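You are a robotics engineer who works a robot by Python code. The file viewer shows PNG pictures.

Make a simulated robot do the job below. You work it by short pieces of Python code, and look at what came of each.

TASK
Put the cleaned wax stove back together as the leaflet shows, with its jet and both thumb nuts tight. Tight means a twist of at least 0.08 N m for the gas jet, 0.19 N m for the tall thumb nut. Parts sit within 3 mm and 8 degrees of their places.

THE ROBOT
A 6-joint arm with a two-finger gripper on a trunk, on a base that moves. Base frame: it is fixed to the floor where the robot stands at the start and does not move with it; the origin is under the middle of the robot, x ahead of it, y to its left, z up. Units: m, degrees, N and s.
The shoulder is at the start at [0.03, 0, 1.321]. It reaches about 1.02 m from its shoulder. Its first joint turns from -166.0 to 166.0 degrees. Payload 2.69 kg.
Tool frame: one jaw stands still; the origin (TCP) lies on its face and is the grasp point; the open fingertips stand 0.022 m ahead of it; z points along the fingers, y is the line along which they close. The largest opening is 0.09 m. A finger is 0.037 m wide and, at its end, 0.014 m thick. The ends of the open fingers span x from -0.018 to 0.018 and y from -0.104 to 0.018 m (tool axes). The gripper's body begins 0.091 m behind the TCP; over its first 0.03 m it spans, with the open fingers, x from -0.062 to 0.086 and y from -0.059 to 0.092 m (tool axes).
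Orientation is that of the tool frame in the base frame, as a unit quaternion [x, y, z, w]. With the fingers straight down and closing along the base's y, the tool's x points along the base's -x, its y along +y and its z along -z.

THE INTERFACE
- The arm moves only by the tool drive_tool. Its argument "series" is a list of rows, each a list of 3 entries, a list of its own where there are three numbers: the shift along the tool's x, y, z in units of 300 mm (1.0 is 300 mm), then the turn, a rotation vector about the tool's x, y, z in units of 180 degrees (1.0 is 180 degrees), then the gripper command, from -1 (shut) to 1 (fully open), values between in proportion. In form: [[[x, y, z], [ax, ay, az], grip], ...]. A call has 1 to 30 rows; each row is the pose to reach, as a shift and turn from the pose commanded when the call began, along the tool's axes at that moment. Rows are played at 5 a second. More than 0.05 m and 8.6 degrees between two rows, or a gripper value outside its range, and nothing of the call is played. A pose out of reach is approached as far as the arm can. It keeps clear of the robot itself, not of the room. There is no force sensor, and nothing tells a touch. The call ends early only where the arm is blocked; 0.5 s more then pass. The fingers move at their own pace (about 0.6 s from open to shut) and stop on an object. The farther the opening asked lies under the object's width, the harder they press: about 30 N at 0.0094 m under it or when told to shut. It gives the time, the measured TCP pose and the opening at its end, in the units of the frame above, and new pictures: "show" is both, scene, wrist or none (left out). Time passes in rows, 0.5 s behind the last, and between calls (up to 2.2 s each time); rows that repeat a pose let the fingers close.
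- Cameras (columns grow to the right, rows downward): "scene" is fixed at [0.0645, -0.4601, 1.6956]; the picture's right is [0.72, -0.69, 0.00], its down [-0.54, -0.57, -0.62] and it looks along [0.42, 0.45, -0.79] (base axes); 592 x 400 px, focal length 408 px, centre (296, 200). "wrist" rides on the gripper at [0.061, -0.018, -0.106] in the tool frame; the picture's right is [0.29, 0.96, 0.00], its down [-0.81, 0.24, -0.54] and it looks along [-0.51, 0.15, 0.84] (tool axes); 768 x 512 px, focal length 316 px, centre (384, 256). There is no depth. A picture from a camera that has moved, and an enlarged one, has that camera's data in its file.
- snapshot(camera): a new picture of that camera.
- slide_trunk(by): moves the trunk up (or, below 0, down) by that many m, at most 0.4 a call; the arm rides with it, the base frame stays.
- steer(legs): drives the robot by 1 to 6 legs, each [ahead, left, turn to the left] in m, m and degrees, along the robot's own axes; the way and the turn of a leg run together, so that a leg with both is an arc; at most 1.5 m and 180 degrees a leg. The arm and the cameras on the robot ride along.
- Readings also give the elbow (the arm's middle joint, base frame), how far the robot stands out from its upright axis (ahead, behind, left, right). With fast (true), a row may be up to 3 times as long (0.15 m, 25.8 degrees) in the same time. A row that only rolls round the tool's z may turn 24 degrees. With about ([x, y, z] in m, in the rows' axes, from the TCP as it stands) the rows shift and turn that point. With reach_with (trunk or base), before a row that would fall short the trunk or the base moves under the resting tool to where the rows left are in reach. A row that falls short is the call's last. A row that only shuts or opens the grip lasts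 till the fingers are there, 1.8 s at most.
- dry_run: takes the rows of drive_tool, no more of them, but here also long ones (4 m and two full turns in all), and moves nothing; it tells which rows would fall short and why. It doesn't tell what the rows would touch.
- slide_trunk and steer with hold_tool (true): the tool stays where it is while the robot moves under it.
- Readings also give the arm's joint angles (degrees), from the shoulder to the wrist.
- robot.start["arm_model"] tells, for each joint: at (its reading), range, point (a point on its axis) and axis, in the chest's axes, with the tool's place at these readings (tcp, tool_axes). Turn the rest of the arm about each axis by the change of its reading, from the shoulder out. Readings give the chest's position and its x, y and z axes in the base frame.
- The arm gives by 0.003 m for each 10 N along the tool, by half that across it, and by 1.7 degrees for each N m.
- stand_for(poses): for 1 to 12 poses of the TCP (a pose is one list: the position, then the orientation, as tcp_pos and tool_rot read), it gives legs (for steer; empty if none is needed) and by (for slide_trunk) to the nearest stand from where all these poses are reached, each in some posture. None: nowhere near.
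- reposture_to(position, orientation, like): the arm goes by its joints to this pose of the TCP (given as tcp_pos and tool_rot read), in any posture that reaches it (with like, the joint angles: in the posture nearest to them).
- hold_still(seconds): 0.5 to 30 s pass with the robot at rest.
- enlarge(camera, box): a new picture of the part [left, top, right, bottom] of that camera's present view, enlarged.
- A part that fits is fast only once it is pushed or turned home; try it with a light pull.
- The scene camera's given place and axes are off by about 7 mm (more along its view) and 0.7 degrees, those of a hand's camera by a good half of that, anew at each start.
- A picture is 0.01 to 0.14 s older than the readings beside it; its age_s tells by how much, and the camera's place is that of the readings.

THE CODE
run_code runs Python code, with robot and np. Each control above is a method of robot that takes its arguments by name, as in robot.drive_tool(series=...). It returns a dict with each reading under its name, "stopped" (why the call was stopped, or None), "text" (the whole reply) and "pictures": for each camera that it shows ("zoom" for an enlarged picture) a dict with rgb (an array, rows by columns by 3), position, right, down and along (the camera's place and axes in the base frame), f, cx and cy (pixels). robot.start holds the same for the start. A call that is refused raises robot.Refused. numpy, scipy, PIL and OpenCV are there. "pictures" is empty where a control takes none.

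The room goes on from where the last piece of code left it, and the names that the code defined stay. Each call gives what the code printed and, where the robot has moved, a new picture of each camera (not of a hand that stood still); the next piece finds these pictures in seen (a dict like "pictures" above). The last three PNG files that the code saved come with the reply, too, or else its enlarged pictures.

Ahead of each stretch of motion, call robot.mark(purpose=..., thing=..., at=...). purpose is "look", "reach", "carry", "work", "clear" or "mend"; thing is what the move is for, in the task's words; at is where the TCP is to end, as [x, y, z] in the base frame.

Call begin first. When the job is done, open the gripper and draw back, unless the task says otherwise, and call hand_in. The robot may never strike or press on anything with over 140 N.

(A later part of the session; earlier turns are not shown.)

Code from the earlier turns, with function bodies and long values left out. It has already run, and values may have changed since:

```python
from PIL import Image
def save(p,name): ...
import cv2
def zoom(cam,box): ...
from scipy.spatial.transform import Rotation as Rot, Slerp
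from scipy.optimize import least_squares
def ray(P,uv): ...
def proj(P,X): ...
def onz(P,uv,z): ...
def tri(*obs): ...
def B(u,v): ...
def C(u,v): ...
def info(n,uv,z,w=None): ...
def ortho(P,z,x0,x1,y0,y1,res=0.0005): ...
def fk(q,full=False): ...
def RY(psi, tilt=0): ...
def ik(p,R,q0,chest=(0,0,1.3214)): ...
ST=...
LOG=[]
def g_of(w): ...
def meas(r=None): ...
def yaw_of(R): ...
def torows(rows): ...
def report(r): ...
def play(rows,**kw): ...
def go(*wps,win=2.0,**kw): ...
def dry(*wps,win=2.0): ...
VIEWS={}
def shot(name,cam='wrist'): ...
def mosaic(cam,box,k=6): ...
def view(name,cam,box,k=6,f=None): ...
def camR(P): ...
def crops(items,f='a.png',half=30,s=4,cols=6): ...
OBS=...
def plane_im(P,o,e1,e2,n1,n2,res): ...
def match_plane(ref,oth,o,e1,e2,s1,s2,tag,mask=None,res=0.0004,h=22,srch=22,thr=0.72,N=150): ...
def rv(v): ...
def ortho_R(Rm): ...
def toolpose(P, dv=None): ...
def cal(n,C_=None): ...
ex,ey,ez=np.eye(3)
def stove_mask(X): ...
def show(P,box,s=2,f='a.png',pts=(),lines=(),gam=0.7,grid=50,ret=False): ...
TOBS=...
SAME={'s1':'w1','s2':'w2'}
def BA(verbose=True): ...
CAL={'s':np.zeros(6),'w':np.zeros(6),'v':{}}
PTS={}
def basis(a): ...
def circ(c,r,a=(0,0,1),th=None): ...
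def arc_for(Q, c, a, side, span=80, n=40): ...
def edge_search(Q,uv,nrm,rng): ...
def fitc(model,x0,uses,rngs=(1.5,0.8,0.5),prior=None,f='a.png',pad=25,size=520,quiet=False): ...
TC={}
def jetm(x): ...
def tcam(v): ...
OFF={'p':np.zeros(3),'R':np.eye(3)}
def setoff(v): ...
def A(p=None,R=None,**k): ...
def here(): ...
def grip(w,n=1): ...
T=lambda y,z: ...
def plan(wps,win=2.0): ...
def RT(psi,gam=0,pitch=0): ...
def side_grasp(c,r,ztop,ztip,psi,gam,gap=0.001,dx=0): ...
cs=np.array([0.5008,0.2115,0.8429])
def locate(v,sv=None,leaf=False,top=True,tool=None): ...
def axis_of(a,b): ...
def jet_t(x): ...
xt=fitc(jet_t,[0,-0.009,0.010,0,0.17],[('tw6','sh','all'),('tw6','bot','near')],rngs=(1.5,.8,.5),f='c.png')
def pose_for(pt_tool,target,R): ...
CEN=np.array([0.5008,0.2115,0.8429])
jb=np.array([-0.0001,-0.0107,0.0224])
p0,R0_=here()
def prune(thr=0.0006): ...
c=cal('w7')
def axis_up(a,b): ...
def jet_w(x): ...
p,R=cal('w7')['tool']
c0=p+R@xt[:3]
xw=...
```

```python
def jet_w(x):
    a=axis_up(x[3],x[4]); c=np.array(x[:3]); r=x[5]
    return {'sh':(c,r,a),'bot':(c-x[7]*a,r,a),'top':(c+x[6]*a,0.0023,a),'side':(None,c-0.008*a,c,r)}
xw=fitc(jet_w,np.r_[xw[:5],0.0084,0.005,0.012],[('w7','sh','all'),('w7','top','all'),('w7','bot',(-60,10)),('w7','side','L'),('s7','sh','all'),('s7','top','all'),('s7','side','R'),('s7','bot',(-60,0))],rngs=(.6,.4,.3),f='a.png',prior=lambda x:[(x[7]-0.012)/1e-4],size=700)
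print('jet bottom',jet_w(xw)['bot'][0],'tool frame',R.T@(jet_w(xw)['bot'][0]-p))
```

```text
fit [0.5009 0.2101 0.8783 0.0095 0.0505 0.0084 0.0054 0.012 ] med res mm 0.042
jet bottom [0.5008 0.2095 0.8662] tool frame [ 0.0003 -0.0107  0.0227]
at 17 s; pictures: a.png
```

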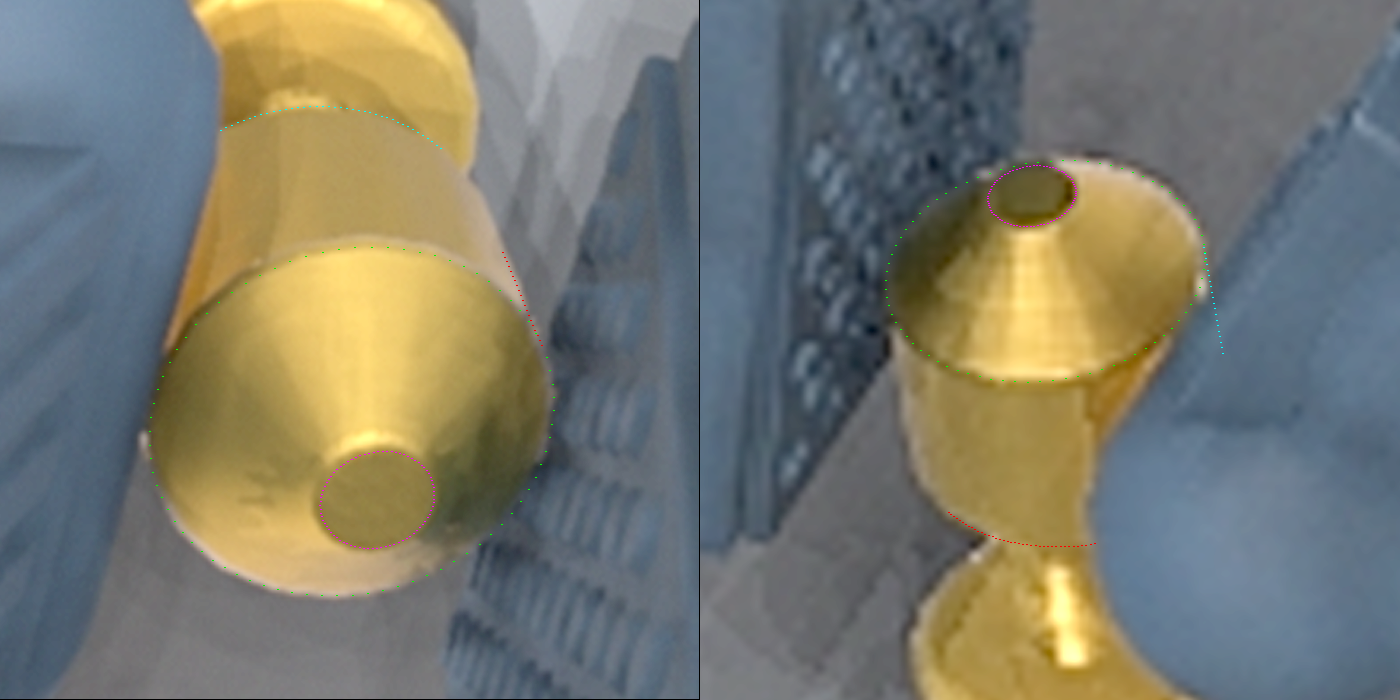

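```python
CEN=np.array([0.5005,0.2115,0.8420]); cs=CEN.copy(); ZT=0.7972
def locate(v,refs=('w1','w7'),planes=None,quiet=False):
    keep={k:dict(o) for k,o in OBS.items()}
    planes=planes or [(cs-[.14,.14,0],.28,.28,stove_mask)]
    import io,contextlib
    X=[]
    for it in range(2):
        X=[];U=[]
        for o,s1,s2,mask in planes:
            for ref in refs:
                with contextlib.redirect_stdout(io.StringIO()): out=match_plane(ref,v,np.array(o),ex,ey,s1,s2,'tmp',mask,thr=0.75)
                for n,ua,ub,_ in out: X.append(onz(cal(ref),ua,o[2]));U.append(ub)
        if len(X)<5: print('few points',len(X)); break
        X=np.array(X);U=np.array(U)
        def f(x):
            CAL['v'][v]=x; Q=cal(v); dep=(X-Q['position'])@Q['along']
            return np.r_[((proj(Q,X)-U)*(dep/Q['f'])[:,None]/0.0002).ravel(),x/np.r_[[.0006]*3,[.0015]*3]]
        s=least_squares(f,CAL['v'].get(v,np.zeros(6)),loss='cauchy',x_scale=0.001); CAL['v'][v]=s.x
    OBS.clear();OBS.update(keep)
    if len(X)>=5: print(v,len(X),'pts, med res mm %.2f'%(np.median(np.abs(s.fun))*0.2),'dv',(s.x[:3]*1000).round(2),'tool',cal(v)['tool'][0])
    setoff(v)
def align(a,b=np.array([0,0,1.])):
    v=np.cross(a,b); s=np.linalg.norm(v); return rv(v/s*np.arctan2(s,np.dot(a,b))) if s>1e-9 else np.eye(3)
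pa,Ra=cal('w7')['tool']; jb=Ra.T@(jet_w(xw)['bot'][0]-pa); ja=Ra.T@axis_up(xw[3],xw[4])
R=align(axis_up(xw[3]*0.85,xw[4]*0.85))@Ra; p=pose_for(jb,[CEN[0],CEN[1],0.8603],R)
go(A(p,R,v=0.006))
def look(n,sbox=[195,110,335,215]):
    view('w'+n,'wrist',[0,0,768,512],3); view('s'+n,'scene',sbox,6); SAME['s'+n]='w'+n
look('8'); locate('w8'); pa,Ra=cal('w8')['tool']; print('foot',pa+Ra@jb,Ra@ja)
show('w8',[800,400,1400,1000],1.5,'b.png'); show('s8',[150,150,450,450],3,'a.png')
```

```text
t 18.3 tcp [0.4965 0.2181 0.8854] yaw 25.5 open 0.0154 | meas-cmd mm [-2.8 -0.8  1.4] deg [-0.27 -0.04  0.15] q [-18.9, 62.5, 0.0, 103.3, 44.5, 19.2, -49.3] 
w8 120 pts, med res mm 0.18 dv [ 1.04 -0.12 -0.25] tool [0.4974 0.2176 0.8852]
OFF [-1.85 -1.21  1.21] [-0.16  0.    0.03]
foot [0.4999 0.2131 0.8606] [0.0001 0.0072 1.    ]
at 18 s; pictures: scene, wrist, b.png, a.png
```

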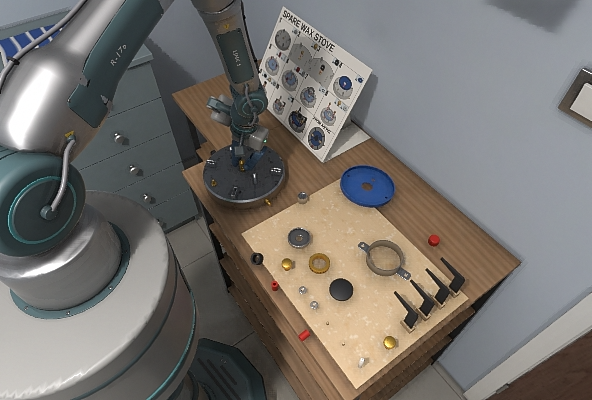

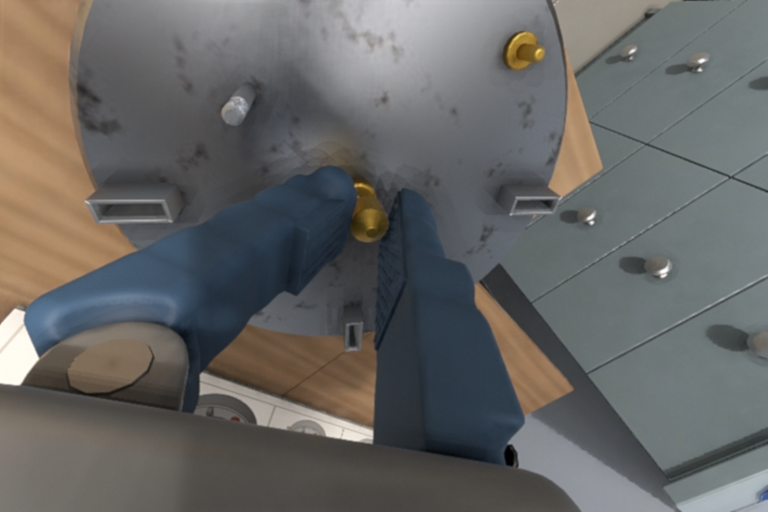

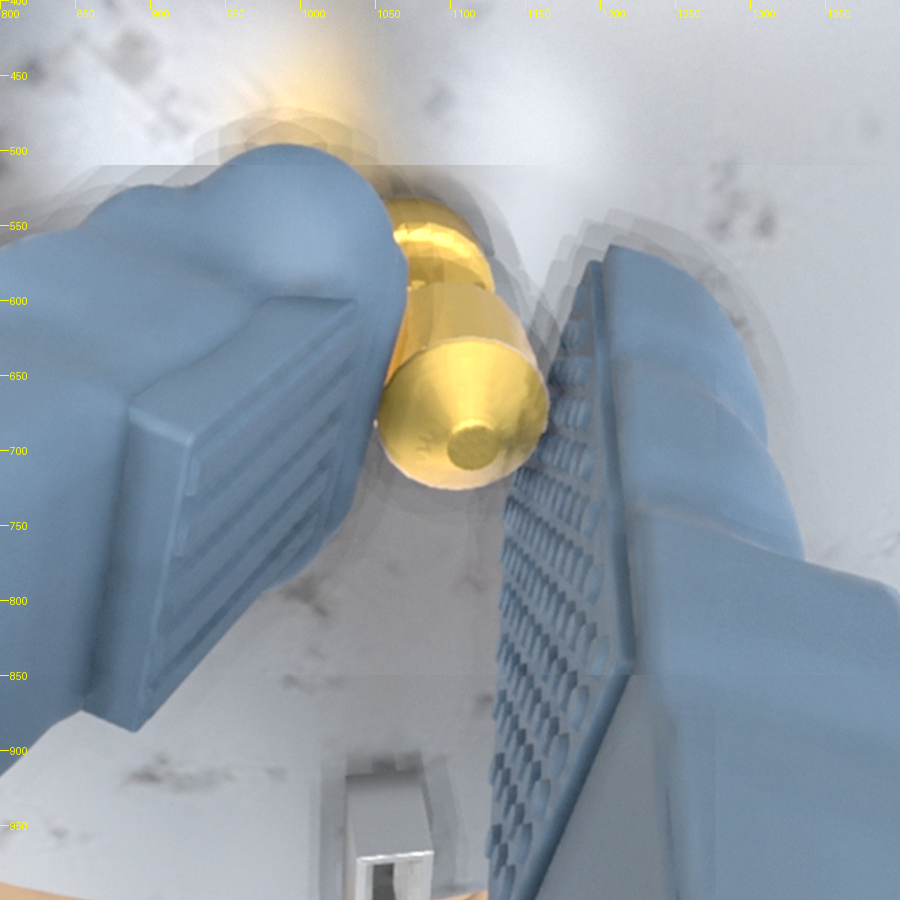

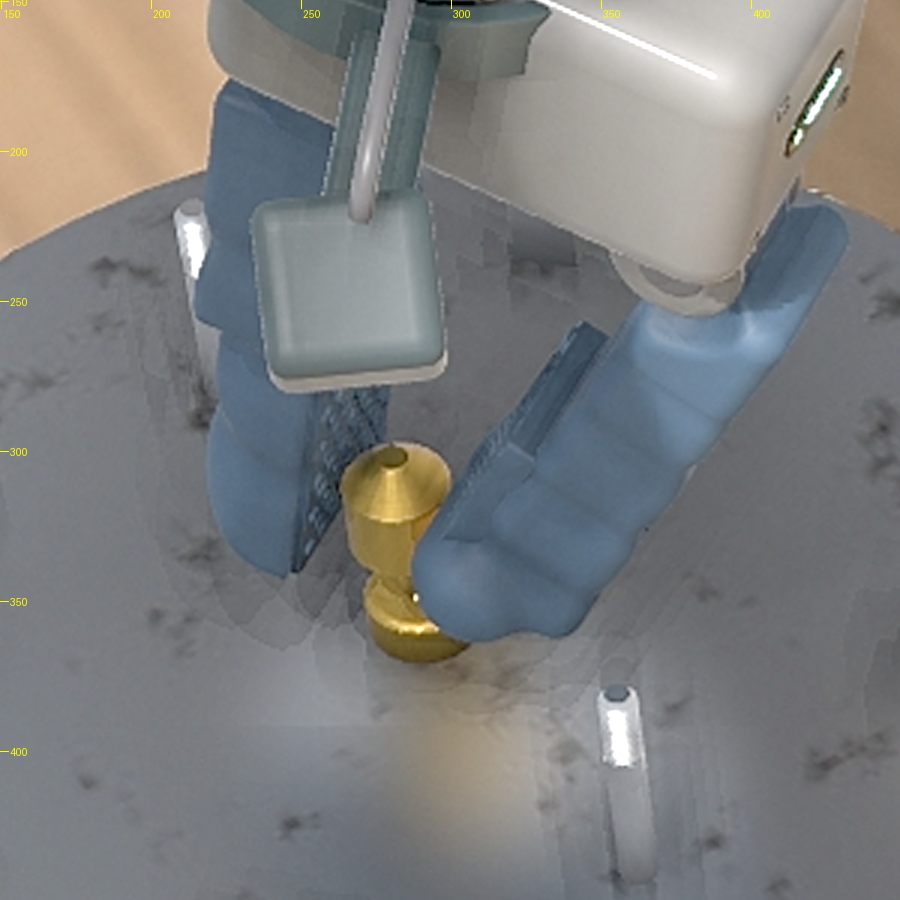

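```python
p=pose_for(jb,[CEN[0],CEN[1],0.8592],Ra)
go(A(p,Ra,v=0.004))
look('9'); locate('w9'); pa,Ra=cal('w9')['tool']; print('foot',pa+Ra@jb,Ra@ja)
xw=fitc(jet_w,np.r_[pa+Ra@(jb+0.012*ja),0,0,0.0084,0.0054,0.012],[('w9','sh','all'),('w9','top','all'),('w9','bot',(-60,10)),('w9','side','L'),('s9','sh','all'),('s9','top','all'),('s9','side','L'),('s9','bot',(-60,0))],rngs=(.6,.4,.3),f='c.png',prior=lambda x:[(x[7]-0.012)/1e-4])
print(jet_w(xw)['bot'][0])
for i,(p_,R_,r) in enumerate(LOG):
    pp,RR=fk(r['joint angles']); CA=np.array(r['chest axes']).T
    print(i,((np.array(r['tcp_pos'])-p_)*1000).round(1),((pp+[0,0,1.3214]-p_)*1000).round(1),r['chest position'],r['joint angles'])
```

```text
t 19.1 tcp [0.498  0.2162 0.8833] yaw 25.4 open 0.0154 | meas-cmd mm [-1.9 -1.1  0.7] deg [-0.16 -0.    0.04] q [-18.7, 62.7, 0.0, 103.1, 44.5, 19.2, -49.3] 
w9 125 pts, med res mm 0.15 dv [0.28 0.04 0.23] tool [0.4985 0.2163 0.8841]
OFF [-1.36 -1.    1.47] [-0.17  0.09  0.  ]
foot [0.5009 0.2117 0.8595] [0.0017 0.0073 1.    ]
fit [ 0.5008  0.2115  0.8717 -0.0115 -0.027   0.0084  0.0058  0.012 ] med res mm 0.038
[0.5009 0.2118 0.8597]
0 [-1.4 -1.5  1.1] [-5.8 -5.4  5.1] [0.003, 0.0018, 1.3207] [-30.7, 49.2, 0.0, 113.3, 0.2, 17.5, -14.7]
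1 [-0.6 -1.4  1.1] [-6.  -4.2  6.5] [0.0053, 0.001, 1.32] [-18.4, 74.8, 0.0, 67.5, -0.1, 37.5, -71.6]
2 [-1.8 -1.8  1.8] [-6.3 -4.8  7.3] [0.0055, 0.0011, 1.3196] [-17.7, 81.7, 0.0, 61.9, 0.1, 36.3, -72.5]
3 [-2.1  0.2  0.3] [-5.7 -4.5  6.5] [0.0051, 0.0022, 1.32] [-18.7, 85.4, 0.0, 47.6, 13.9, 46.8, -5.4]
4 [-1.6 -0.4  2.1] [-5.5 -3.4  8.1] [0.0033, 0.0016, 1.3207] [-18.6, 91.5, 0.0, 38.7, 13.0, 49.8, -4.9]
5 [-0.8 -0.8  3.6] [-4.  -3.9  9. ] [0.0025, 0.0005, 1.3208] [-18.5, 91.9, 0.0, 37.9, 13.0, 50.2, -5.0]
6 [-1.8 -3.9  0.9] [-5.5 -6.2  6.1] [0.0047, 0.001, 1.3198] [-19.5, 61.8, 0.0, 102.9, 35.7, 19.5, -39.7]
7 [-2.8 -0.8  1.4] [-6.3 -4.2  6.5] [0.0047, 0.0009, 1.3198] [-18.9, 62.5, 0.0, 103.3, 44.5, 19.2, -49.3]
8 [-1.9 -1.1  0.7] [-5.6 -4.1  6.6] [0.0048, 0.0008, 1.3197] [-18.7, 62.7, 0.0, 103.1, 44.5, 19.2, -49.3]
at 19 s; pictures: scene, wrist, c.png
```

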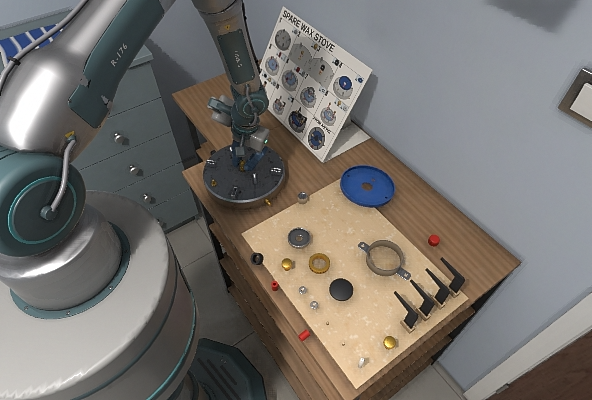

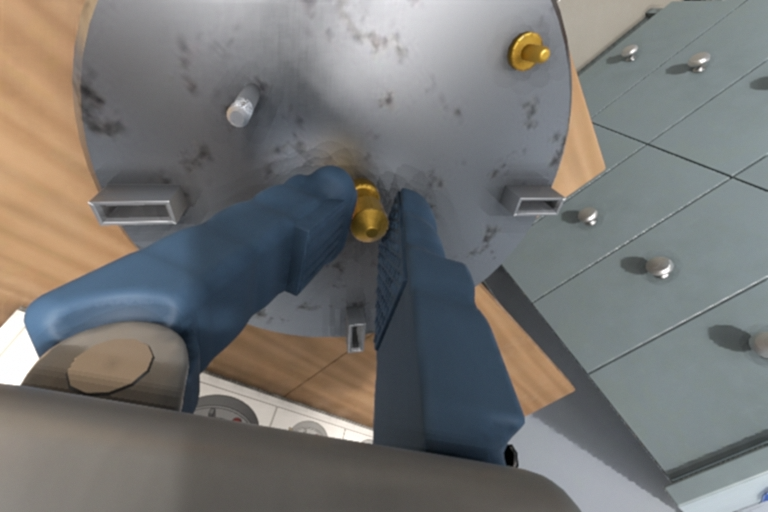

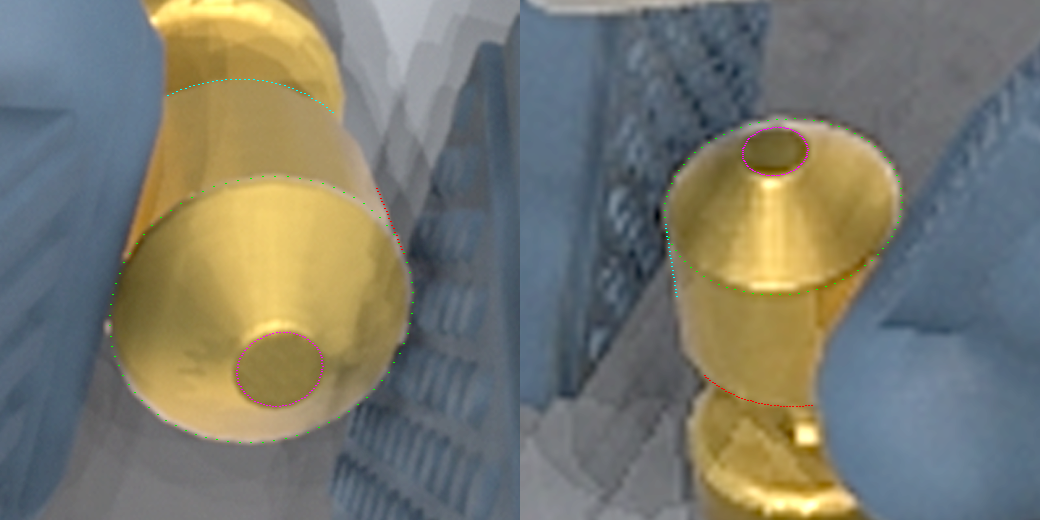

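```python
robot.mark(purpose='carry',thing='gas jet',at=list(pa+[0,0,-0.006]))
go(A(pa+[-0.0003,-0.0002,-0.006],v=0.002))
look('10'); locate('w10'); pa,Ra=cal('w10')['tool']; print('foot if not slipped',pa+Ra@jb)
xw=fitc(jet_w,np.r_[pa+Ra@(jb+0.012*ja),0,0,0.0084,0.0054,0.012],[('w10','sh','all'),('w10','top','all'),('w10','side','L'),('s10','sh','all'),('s10','top','all'),('s10','side','L')],rngs=(1.5,.8,.4,.3),f='c.png',prior=lambda x:[(x[7]-0.012)/1e-4,(x[5]-0.0084)/1e-4,(x[6]-0.0055)/1e-4])
print(jet_w(xw)['bot'][0]); show('s10',[150,150,450,450],3,'a.png')
```

```text
t 20.4 tcp [0.4985 0.2162 0.878 ] yaw 25.4 open 0.0154 | meas-cmd mm [-1.1 -0.9  1.4] deg [-0.16 -0.    0.04] q [-18.7, 63.5, 0.0, 102.6, 44.9, 19.1, -49.8] 
w10 73 pts, med res mm 0.06 dv [-0.09  0.18 -0.2 ] tool [0.4987 0.2164 0.8784]
OFF [-0.81 -0.74  1.77] [-0.21  0.12  0.02]
foot if not slipped [0.5012 0.2117 0.8538]
fit [0.5007 0.2111 0.8668 0.0344 0.0037 0.0084 0.0056 0.012 ] med res mm 0.040
[0.5003 0.211  0.8549]
at 20 s; pictures: scene, wrist, c.png, a.png
```

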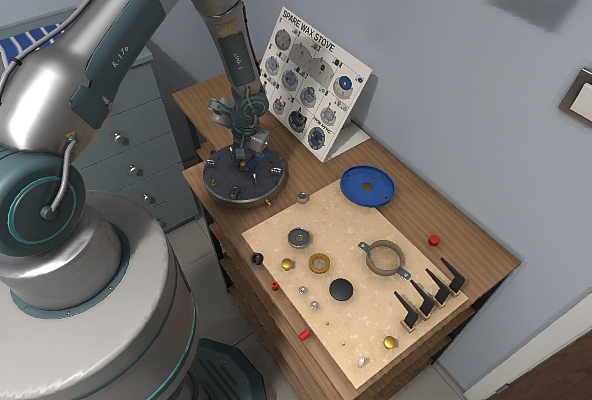

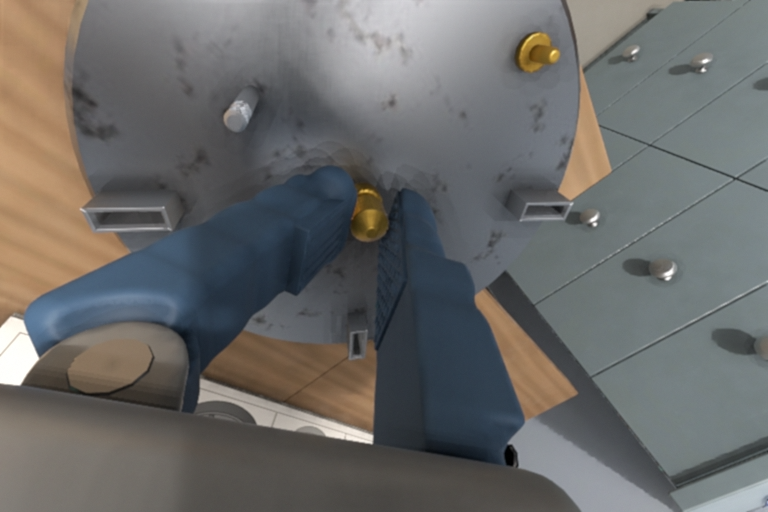

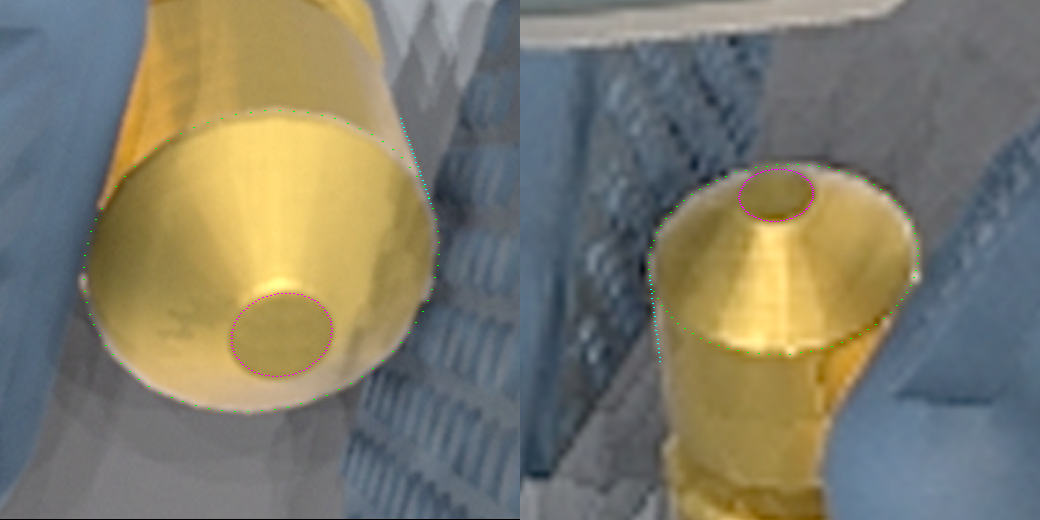

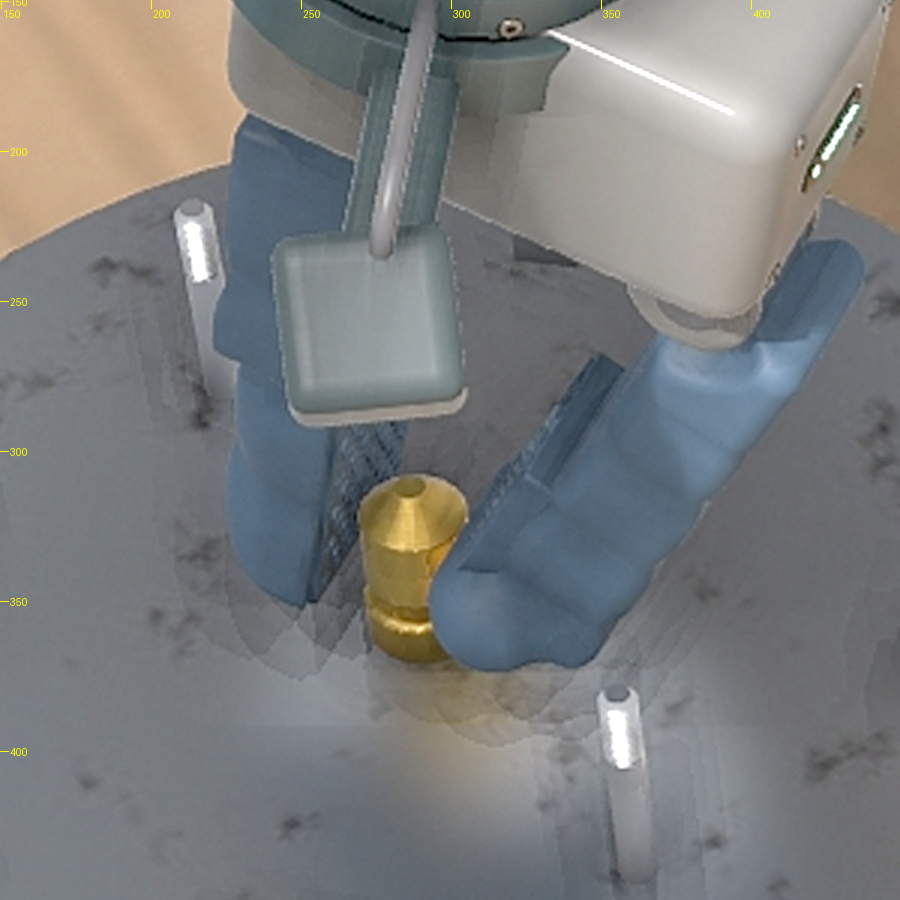

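```python
for v in ['w10','s10','s7','w7']: TC['t'+v]=tcam(v)
def sph_sil(Q,c,r):
    d=Q['position']-c; D=np.linalg.norm(d); d/=D
    return proj(Q,circ(c+d*r*r/D,r*np.sqrt(1-(r/D)**2),d))
for nm,a,b,rp in [('sphere',(989,572),(313,354),77),('bump',(903,570),(338,359),47)]:
    X,e=tri((TC['tw10'],a),(TC['ts10'],b)); Q=TC['tw10']; r_=rp*((X-Q['position'])@Q['along'])/Q['f']; print(nm,X*1000,e,r_*1000)
    if nm=='sphere': S1=(X,r_)
    else: S2=(X,r_)
show('w10',[750,450,1150,750],2.5,'b.png',lines=[sph_sil(TC['tw10'],*S1),sph_sil(TC['tw10'],*S2)])
show('s10',[270,290,390,390],8,'a.png',lines=[sph_sil(TC['ts10'],*S1),sph_sil(TC['ts10'],*S2)],grid=20)
```

```text
sphere [ 12.358  -27.2314   8.3845] [0.56, 0.56] 10.207434726094803
bump [  9.4227 -38.2826   8.0163] [0.44, 0.44] 6.210339130264431
at 20 s; pictures: b.png, a.png
```

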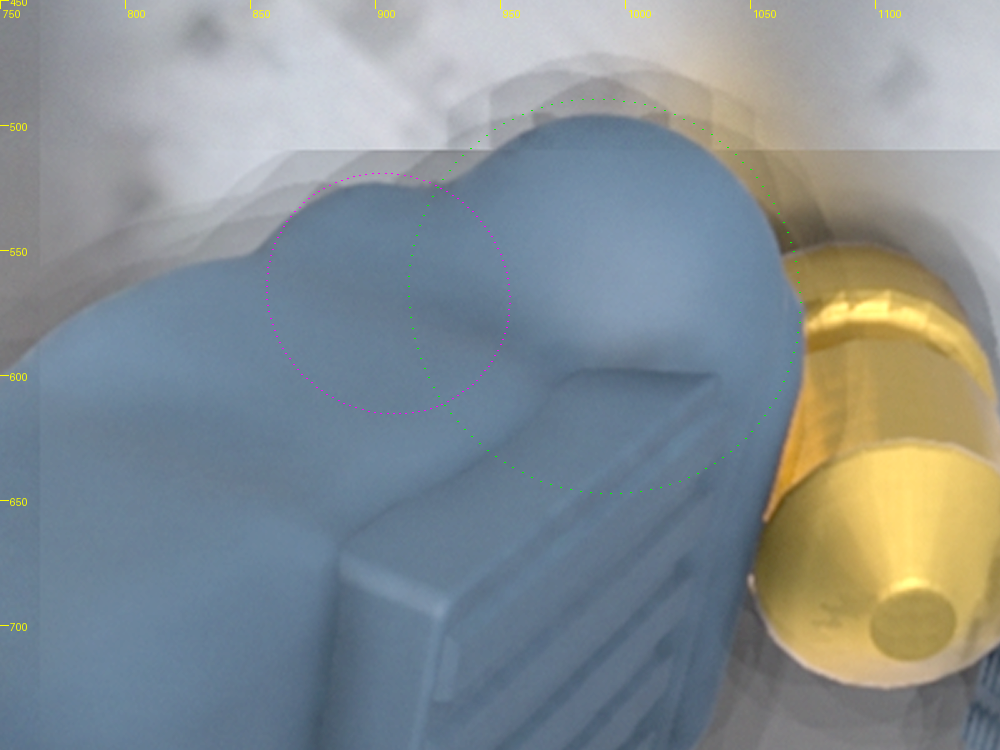

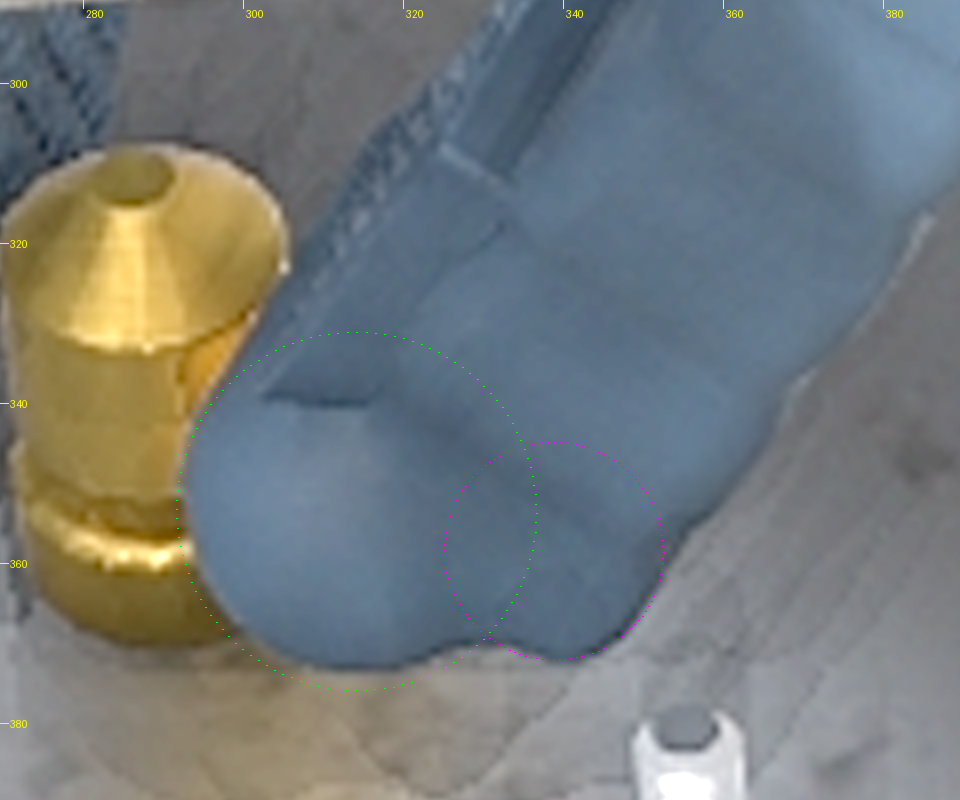

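```python
def ease(n):
    # progress 0..1 in n rows, with a ramp of about 2 rows at each end
    v=np.minimum(1,np.minimum(np.arange(1,n+1),np.arange(n,0,-1))/2.2); return np.cumsum(v)/v.sum()
def spin(c,r0,r1,z0,z1,psi0,psi1,w,rate=22,gam=0,pt=None):
    n=1
    while np.max(np.diff(np.r_[0,ease(n)]))*abs(psi1-psi0)>rate: n+=1
    rows=[]
    for s in ease(n):
        psi=psi0+(psi1-psi0)*s; R=RT(psi,gam); p=np.array([c[0],c[1],z0+(z1-z0)*s])+RT(psi)[:,1]*(r0+(r1-r0)*s)
        a=A(p,R); rows.append((a['p'],a['R'],w))
    return rows
OFF['p']=np.array([-0.0012,-0.0012,0.0010]); OFF['R']=rv(np.radians([-0.15,0.08,0.02]))
robot.mark(purpose='work',thing='gas jet',at=[0.5005,0.203,0.875])
p0,R0_=here()
yh=RT(25)[:,1]
rows=[(ST['p'],ST['R'],0.023)]
a=A([*(CEN[:2]+yh[:2]*0.011),0.8775],RT(25)); 
ST['w']=0.023
rows+=plan([dict(p=ST['p']+yh*0.002,n=0.6),dict(a,a=7)],win=1.5)
rows+=spin(CEN,0.011,0.0105,0.8775,0.8765,25,185,0.023)
print(len(rows)); play(rows)
look('11'); locate('w11'); pa,Ra=cal('w11')['tool']
JU=lambda n:[('w'+n,'sh','all'),('w'+n,'top','all'),('s'+n,'sh','all'),('s'+n,'top','all')]
jprior=lambda x:[(x[7]-0.012)/1e-4,(x[5]-0.0084)/1e-4,(x[6]-0.0055)/1e-4]
xw=fitc(jet_w,np.r_[CEN[:2],0.8668,0,0,0.0084,0.0055,0.012],JU('11'),rngs=(1.5,.8,.4,.3),f='c.png',prior=jprior)
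print('in tool',Ra.T@(xw[:3]-pa)); show('s11',[150,150,450,450],3,'a.png')
```

```text
15
Traceback (most recent call last):
  File "code41", line 21, in <module>
    print(len(rows)); play(rows)
                      ~~~~^^^^^^
  File "code9", line 36, in play
    r=robot.drive_tool(series=torows(part),**kw); ST['last']=r
Refused: row 8 steps farther than a row can; nothing moved
at 20 s; pictures: scene, wrist
```

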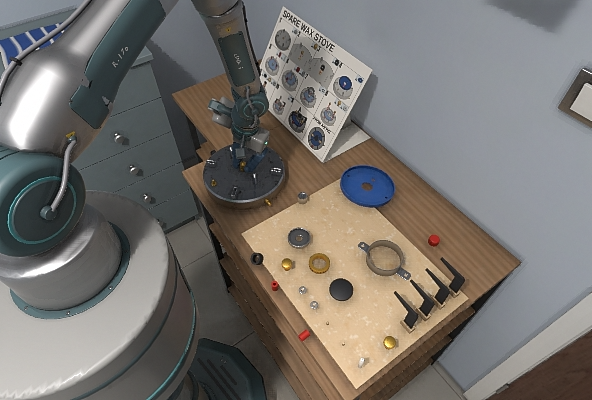

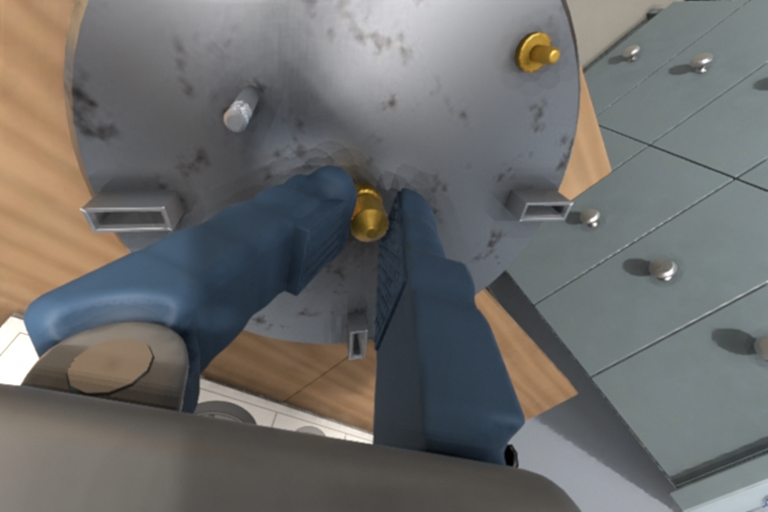

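```python
def probe(series,**kw):
    try:
        robot.drive_tool(series=series+[[[5.,5.,5.],[0,0,0],series[-1][2]]],**kw); print('PLAYED?!')
    except robot.Refused as e: print(len(series),e)
g=g_of(0.0135)
S=torows(rows)
probe(S)
for sh in [0,0.001,0.002,0.003,0.005,0.01,0.03]:
    print(sh,end=' '); probe([[[sh/0.3*k,0,0],[0,0,22*k/180],g] for k in range(1,4)])
print('about'); probe([[[0,0,0],[0,0,22*k/180],g] for k in range(1,16)],about=[0,-0.011,0])
print('about+z'); probe([[[0,0,0.0002*k/0.3],[0,0,22*k/180],g] for k in range(1,16)],about=[0,-0.011,0])
prev=(ST['p'],ST['R'])
for p_,R_,w_ in rows: print((np.linalg.norm(p_-prev[0])*1000).round(1),np.degrees(Rot.from_matrix(prev[1].T@R_).as_rotvec()).round(2)); prev=(p_,R_)
```

```text
15 row 8 steps farther than a row can; nothing moved
0 3 row 4 steps farther than a row can; nothing moved
0.001 3 row 4 steps farther than a row can; nothing moved
0.002 3 row 3 steps farther than a row can; nothing moved
0.003 3 row 1 steps farther than a row can; nothing moved
0.005 3 row 1 steps farther than a row can; nothing moved
0.01 3 row 1 steps farther than a row can; nothing moved
0.03 3 row 1 steps farther than a row can; nothing moved
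about
15 row 1 steps farther than a row can; nothing moved
about+z
15 row 1 steps farther than a row can; nothing moved
0.0 [0. 0. 0.]
0.7 [0.13 0.01 0.  ]
1.7 [2.28 0.25 0.04]
1.8 [4.97 0.55 0.08]
1.4 [4.4  0.49 0.07]
0.5 [1.56 0.17 0.03]
1.8 [ 0.    0.   -9.41]
3.6 [ -0.    -0.   -18.82]
3.9 [ -0.     0.   -20.71]
3.9 [ -0.     0.   -20.71]
3.9 [  0.    -0.   -20.71]
3.8 [ -0.    -0.   -20.71]
3.8 [ -0.    -0.   -20.71]
3.5 [  0.     0.   -18.82]
1.7 [ 0.   -0.   -9.41]
at 20 s; pictures: scene, wrist
```

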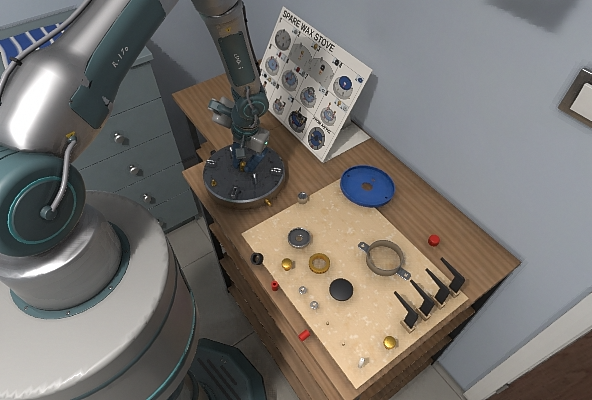

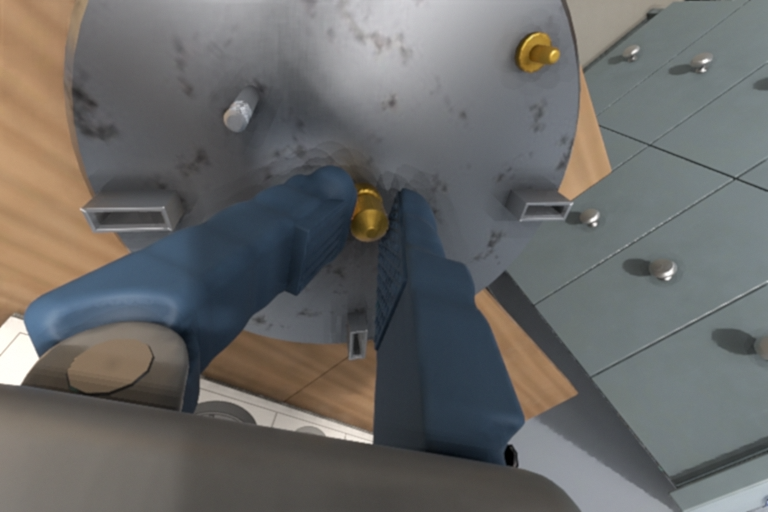

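```python
rows=rows[:6]+spin(CEN,0.011,0.0105,0.8775,0.8765,25,185,0.023,rate=10)
print(len(rows)); play(rows)
look('11'); locate('w11'); pa,Ra=cal('w11')['tool']
JU=lambda n:[('w'+n,'sh','all'),('w'+n,'top','all'),('s'+n,'sh','all'),('s'+n,'top','all')]
jprior=lambda x:[(x[7]-0.012)/1e-4,(x[5]-0.0084)/1e-4,(x[6]-0.0055)/1e-4]
xw=fitc(jet_w,np.r_[CEN[:2],0.8668,0,0,0.0084,0.0055,0.012],JU('11'),rngs=(1.5,.8,.4,.3),f='c.png',prior=jprior)
print('in tool',Ra.T@(xw[:3]-pa)); show('s11',[150,150,450,450],3,'a.png')
```

```text
24
t 26.0 tcp [0.5018 0.2008 0.8762] yaw -175.1 open 0.023 | meas-cmd mm [-0.8 -1.4  0.7] deg [-0.38  0.07 -0.05] q [-23.2, 62.9, 0.0, 103.0, -0.7, 14.0, -161.1] 
w11 23 pts, med res mm 0.04 dv [1.07 0.61 0.13] tool [0.5033 0.2022 0.8763]
OFF [ 0.72 -0.01  0.84] [-0.3   0.04 -0.06]
fit [ 0.5012  0.2117  0.8663  0.0183 -0.0046  0.0083  0.0069  0.012 ] med res mm 0.057
in tool [-0.0013 -0.0096  0.01  ]
at 26 s; pictures: scene, wrist, c.png, a.png
```

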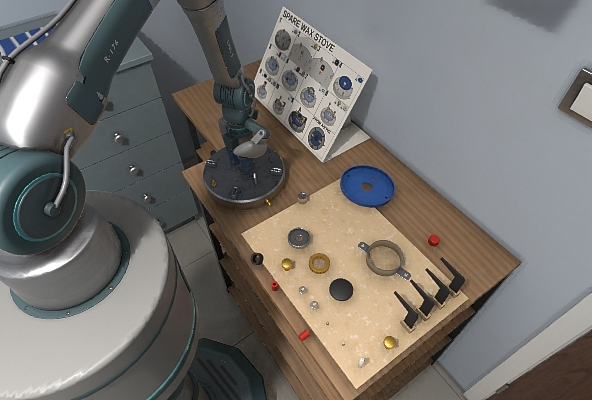

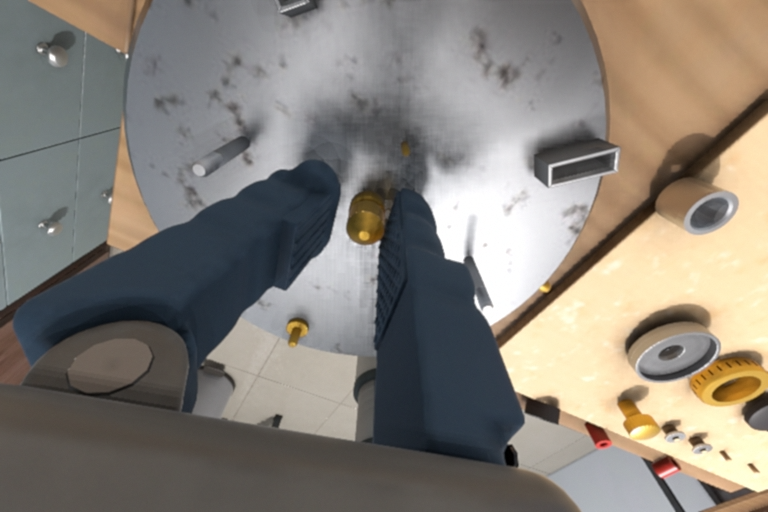

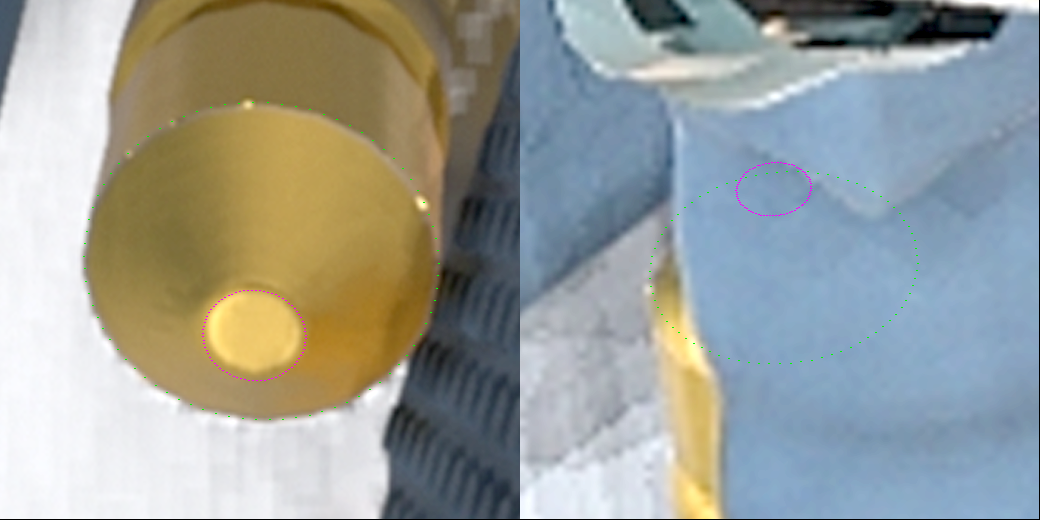

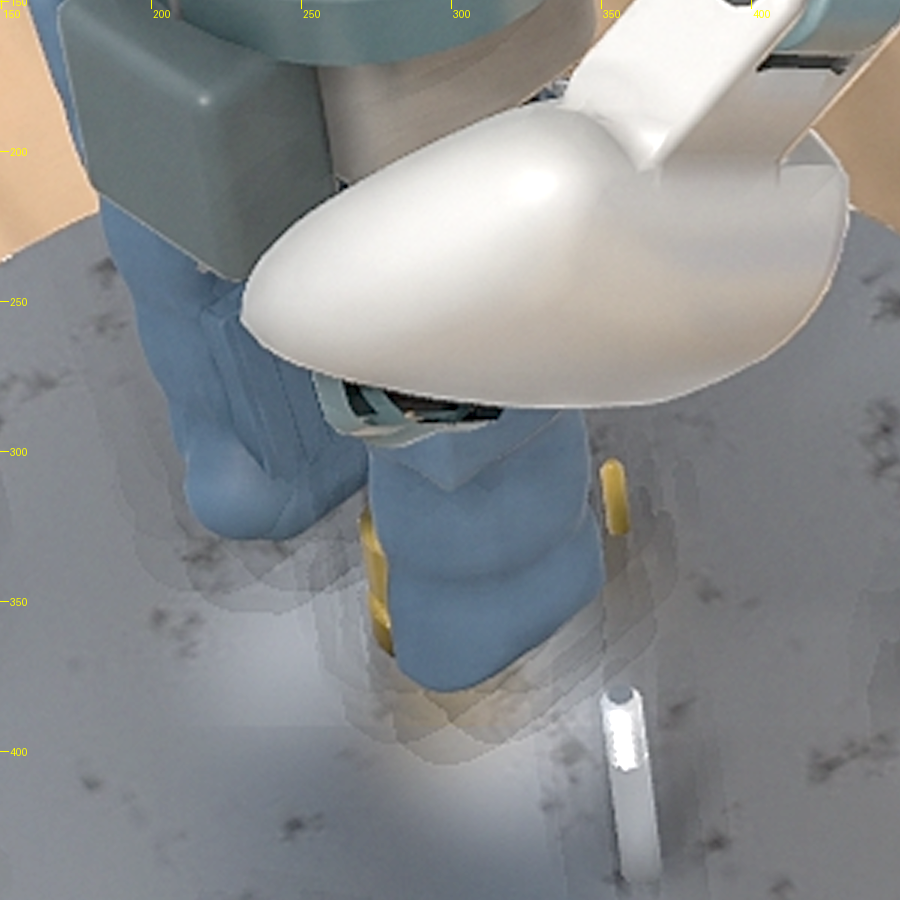

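```python
def shift_check(va,vb,pts,h=14):
    A_,B_=VIEWS[va],VIEWS[vb]; out=[]
    a=cv2.cvtColor(A_['rgb'],cv2.COLOR_RGB2GRAY).astype(np.float32); b=cv2.cvtColor(B_['rgb'],cv2.COLOR_RGB2GRAY).astype(np.float32)
    for n,X in pts.items():
        ua=proj(cal(va),X); ub=proj(cal(vb),X); ia=np.round(ua).astype(int); ib=np.round(ub).astype(int); s=8
        try: c=cv2.matchTemplate(b[ib[1]-h-s:ib[1]+h+s+1,ib[0]-h-s:ib[0]+h+s+1],a[ia[1]-h:ia[1]+h+1,ia[0]-h:ia[0]+h+1],cv2.TM_CCOEFF_NORMED)
        except Exception: continue
        j,i=np.unravel_index(c[1:-1,1:-1].argmax(),c[1:-1,1:-1].shape); j+=1;i+=1
        dx=(c[j,i-1]-c[j,i+1])/(2*(c[j,i-1]-2*c[j,i]+c[j,i+1])); dy=(c[j-1,i]-c[j+1,i])/(2*(c[j-1,i]-2*c[j,i]+c[j+1,i]))
        u2=ib+np.array([i+dx-s,j+dy-s])+(ua-ia)
        print('%s: %s mm (%.2f)'%(n,((onz(cal(vb),u2,X[2])-X)[:2]*1000).round(2),c[j,i]),end='; ')
    print()
REF={'valve':PTS['valve']-[0,0,.008],'studR':PTS['studR'],'sFR':(PTS['sFR1']+PTS['sFR2'])/2,'inlet':onz(cal('s2'),(445,800),0.82),'sNR':onz(cal('s2'),(232,745),0.857),'sNL':onz(cal('s2'),(72,548),0.857),'tube':onz(cal('s2'),(625,745),0.826)}
for v in ['s7','s9','s10','s11']: print(v); shift_check('s2',v,REF)
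```

```text
s7
valve: [ 0.02 -0.  ] mm (0.99); studR: [-0.03 -0.04] mm (0.96); sFR: [ 0.04 -0.06] mm (0.96); inlet: [ 0.   -0.01] mm (1.00); sNR: [-0.   -0.01] mm (0.98); sNL: [ 0.11 -0.12] mm (0.96); tube: [0.01 0.01] mm (0.98); 
s9
valve: [0.01 0.01] mm (1.00); studR: [-0.04 -0.07] mm (0.94); sFR: [ 0.04 -0.06] mm (0.96); inlet: [ 0. -0.] mm (1.00); sNR: [-0.   -0.01] mm (0.98); sNL: [ 0.11 -0.12] mm (0.96); tube: [0.01 0.01] mm (0.97); 
s10
valve: [0.02 0.01] mm (0.99); studR: [-0.02 -0.08] mm (0.94); sFR: [ 0.05 -0.07] mm (0.96); inlet: [ 0.02 -0.01] mm (1.00); sNR: [ 0.02 -0.02] mm (0.98); sNL: [ 0.13 -0.14] mm (0.95); tube: [0.01 0.01] mm (0.98); 
s11
valve: [ 0.26 -0.46] mm (0.94); studR: [ 0.22 -0.44] mm (0.94); sFR: [ 0.15 -0.32] mm (0.90); inlet: [ 0.24 -0.49] mm (0.98); sNR: [ 0.2 -0.3] mm (0.86); sNL: [-0.05 -0.05] mm (0.90); tube: [0.01 0.01] mm (0.98);
at 26 s; pictures: none, as the robot has not moved
```

```python
CEN0=CEN.copy()
VIEWS['sref']=dict(VIEWS['s2'])
FEAT={'valve':(112,680,0.846),'studR':(356,630,0.878),'studL':(215,468,0.878),'sFR':(515,602,0.8576),'sFR2':(460,598,0.8576),'inlet':(447,802,0.82),'sNR':(232,748,0.857),'sNR2':(245,710,0.857),'sNL':(70,548,0.857),'sNL2':(124,552,0.857),'sFL':(342,422,0.857),'sFL2':(330,450,0.857)}
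STV=np.zeros(3)
def sv(X,s=None):
    s=STV if s is None else s
    return (np.asarray(X,float)-CEN0)@rv([0,0,s[2]]).T+CEN0+[s[0],s[1],0]
def track(v,thr=0.8,h=12,sr=10,verbose=False):
    global STV,CEN
    a=cv2.cvtColor(VIEWS['sref']['rgb'],cv2.COLOR_RGB2GRAY).astype(np.float32); b=cv2.cvtColor(VIEWS[v]['rgb'],cv2.COLOR_RGB2GRAY).astype(np.float32)
    ca,cb=cal('sref'),cal(v); X=[];Y=[];N=[]
    for n,(u_,v_,z) in FEAT.items():
        X0=onz(ca,(u_,v_),z); ib=np.round(proj(cb,sv(X0))).astype(int)
        if min(ib)<h+sr or ib[0]>=b.shape[1]-h-sr or ib[1]>=b.shape[0]-h-sr: continue
        c=cv2.matchTemplate(b[ib[1]-h-sr:ib[1]+h+sr+1,ib[0]-h-sr:ib[0]+h+sr+1],a[v_-h:v_+h+1,u_-h:u_+h+1],cv2.TM_CCOEFF_NORMED)
        j,i=np.unravel_index(c[1:-1,1:-1].argmax(),c[1:-1,1:-1].shape); j+=1;i+=1
        if c[j,i]<thr: continue
        dx=(c[j,i-1]-c[j,i+1])/(2*(c[j,i-1]-2*c[j,i]+c[j,i+1])); dy=(c[j-1,i]-c[j+1,i])/(2*(c[j-1,i]-2*c[j,i]+c[j+1,i]))
        X.append(X0);Y.append(onz(cb,ib+np.array([i+dx-sr,j+dy-sr]),z));N.append(n)
    if len(X)<3: print('stove: too few features',N); return
    X=np.array(X);Y=np.array(Y)
    s=least_squares(lambda s:((sv(X,s)-Y)[:,:2]/1e-4).ravel(),STV,loss='cauchy',x_scale=1e-3)
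    STV=s.x; CEN=sv(CEN0); VIEWS[v]['stv']=STV.copy()
    for k,w_ in SAME.items():
        if k==v: VIEWS[w_]['stv']=STV.copy()
    print('stove shift mm',(STV[:2]*1000).round(2),'turn deg %.2f'%np.degrees(STV[2]),len(X),'feat, res %.2f'%(np.median(np.abs(s.fun))*0.1))
track('s10'); track('s11')
def unstove(P):
    s=P.get('stv',np.zeros(3)); Q=dict(P); Ri=rv([0,0,-s[2]]); T=lambda p:Ri@(np.array(p)-CEN0-[s[0],s[1],0])+CEN0
    Q['position']=T(P['position'])
    for k in ['right','down','along']: Q[k]=Ri@P[k]
    if 'tcp' in P: Q['tcp']=(T(P['tcp'][0]),Ri@P['tcp'][1])
    Q['stv']=np.zeros(3); return Q
VIEWS['w11s']=unstove(VIEWS['w11']); CAL['v']['w11s']=CAL['v']['w11'].copy()
for ref in ['s2','w1','w7']: match_plane(ref,'w11s',cs-[.14,.14,0],ex,ey,.28,.28,'top',stove_mask,thr=0.72)
match_plane('w7','w10',cs-[.14,.14,0],ex,ey,.28,.28,'top',stove_mask,thr=0.9,N=30)
c=cal('w11s'); nm=['studL','studR','valve','pin','sFR1','sFR2','sFR3','sFR4']; crops([(n,'w11s',proj(c,PTS[n])) for n in nm],f='c.png',cols=4,half=25,s=6); print([(n,proj(c,PTS[n]).round(1)) for n in nm])
```

```text
stove shift mm [ 0.06 -0.06] turn deg -0.02 10 feat, res 0.04
stove shift mm [ 0.1  -0.23] turn deg 0.03 8 feat, res 0.10
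top w11s 17 shift [-0.1392  0.1923  0.    ]
top w11s 14 shift [-0.1314  0.1685  0.    ]
top w11s 10 shift [-0.0911  0.2518  0.    ]
top w10 12 shift [-0.0312  0.0448  0.    ]
[('studL', array([599. , 510.7])), ('studR', array([1464.6,  923.5])), ('valve', array([ 878.8, 1035. ])), ('pin', array([1220.6,  460.4])), ('sFR1', array([1854.1,  514.1])), ('sFR2', array([1861. ,  440.3])), ('sFR3', array([1646.5,  564.7])), ('sFR4', array([1647.6,  494.2]))]
at 26 s; pictures: c.png
```

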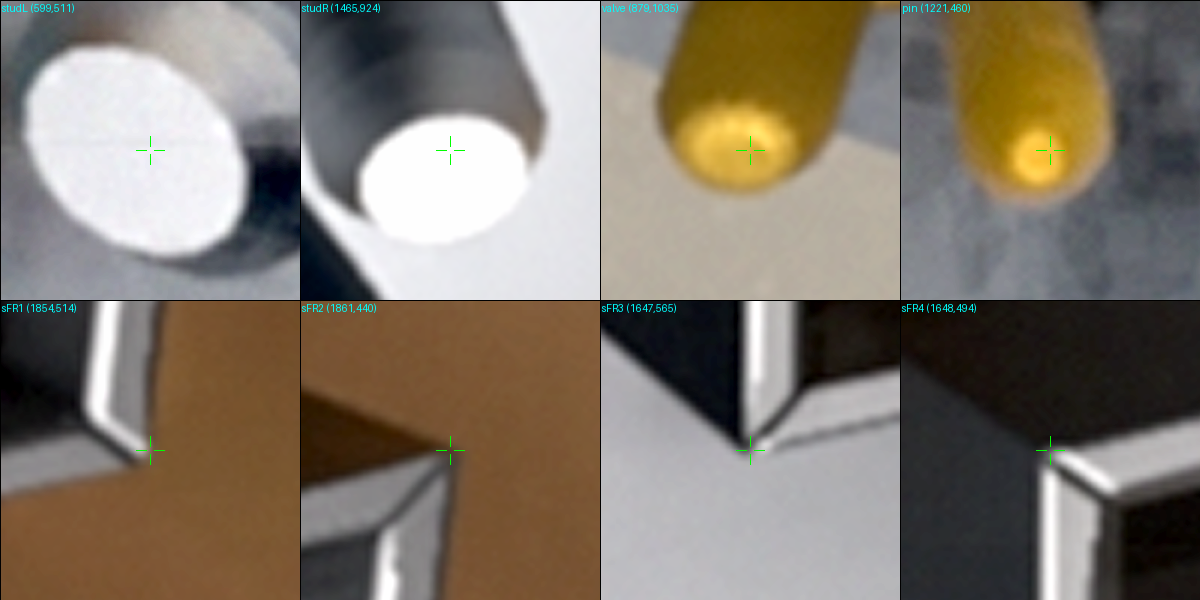

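```python
def overlay(va,vb,f='a.png',box=None,s=1.5):
    ga=cv2.cvtColor(VIEWS[va]['rgb'],cv2.COLOR_RGB2GRAY).astype(np.float32); gb=cv2.cvtColor(VIEWS[vb]['rgb'],cv2.COLOR_RGB2GRAY).astype(np.float32)
    A_,B_=VIEWS[va],VIEWS[vb]
    ga=cv2.warpAffine(ga,np.array([[1,0,B_['cx']-A_['cx']],[0,1,B_['cy']-A_['cy']]]),gb.shape[::-1])
    hp=lambda g:np.log(g+10)-cv2.GaussianBlur(np.log(g+10),(0,0),6)
    im=np.clip(128+250*np.stack([hp(ga),hp(gb),hp(gb)],-1),0,255).astype(np.uint8)
    if box: im=im[box[1]:box[3],box[0]:box[2]]
    Image.fromarray(cv2.resize(im,None,fx=s,fy=s,interpolation=cv2.INTER_CUBIC)).save(f)
overlay('s10','s11',box=[0,170,700,630],s=2.4)
```

```text
at 26 s; pictures: a.png
```

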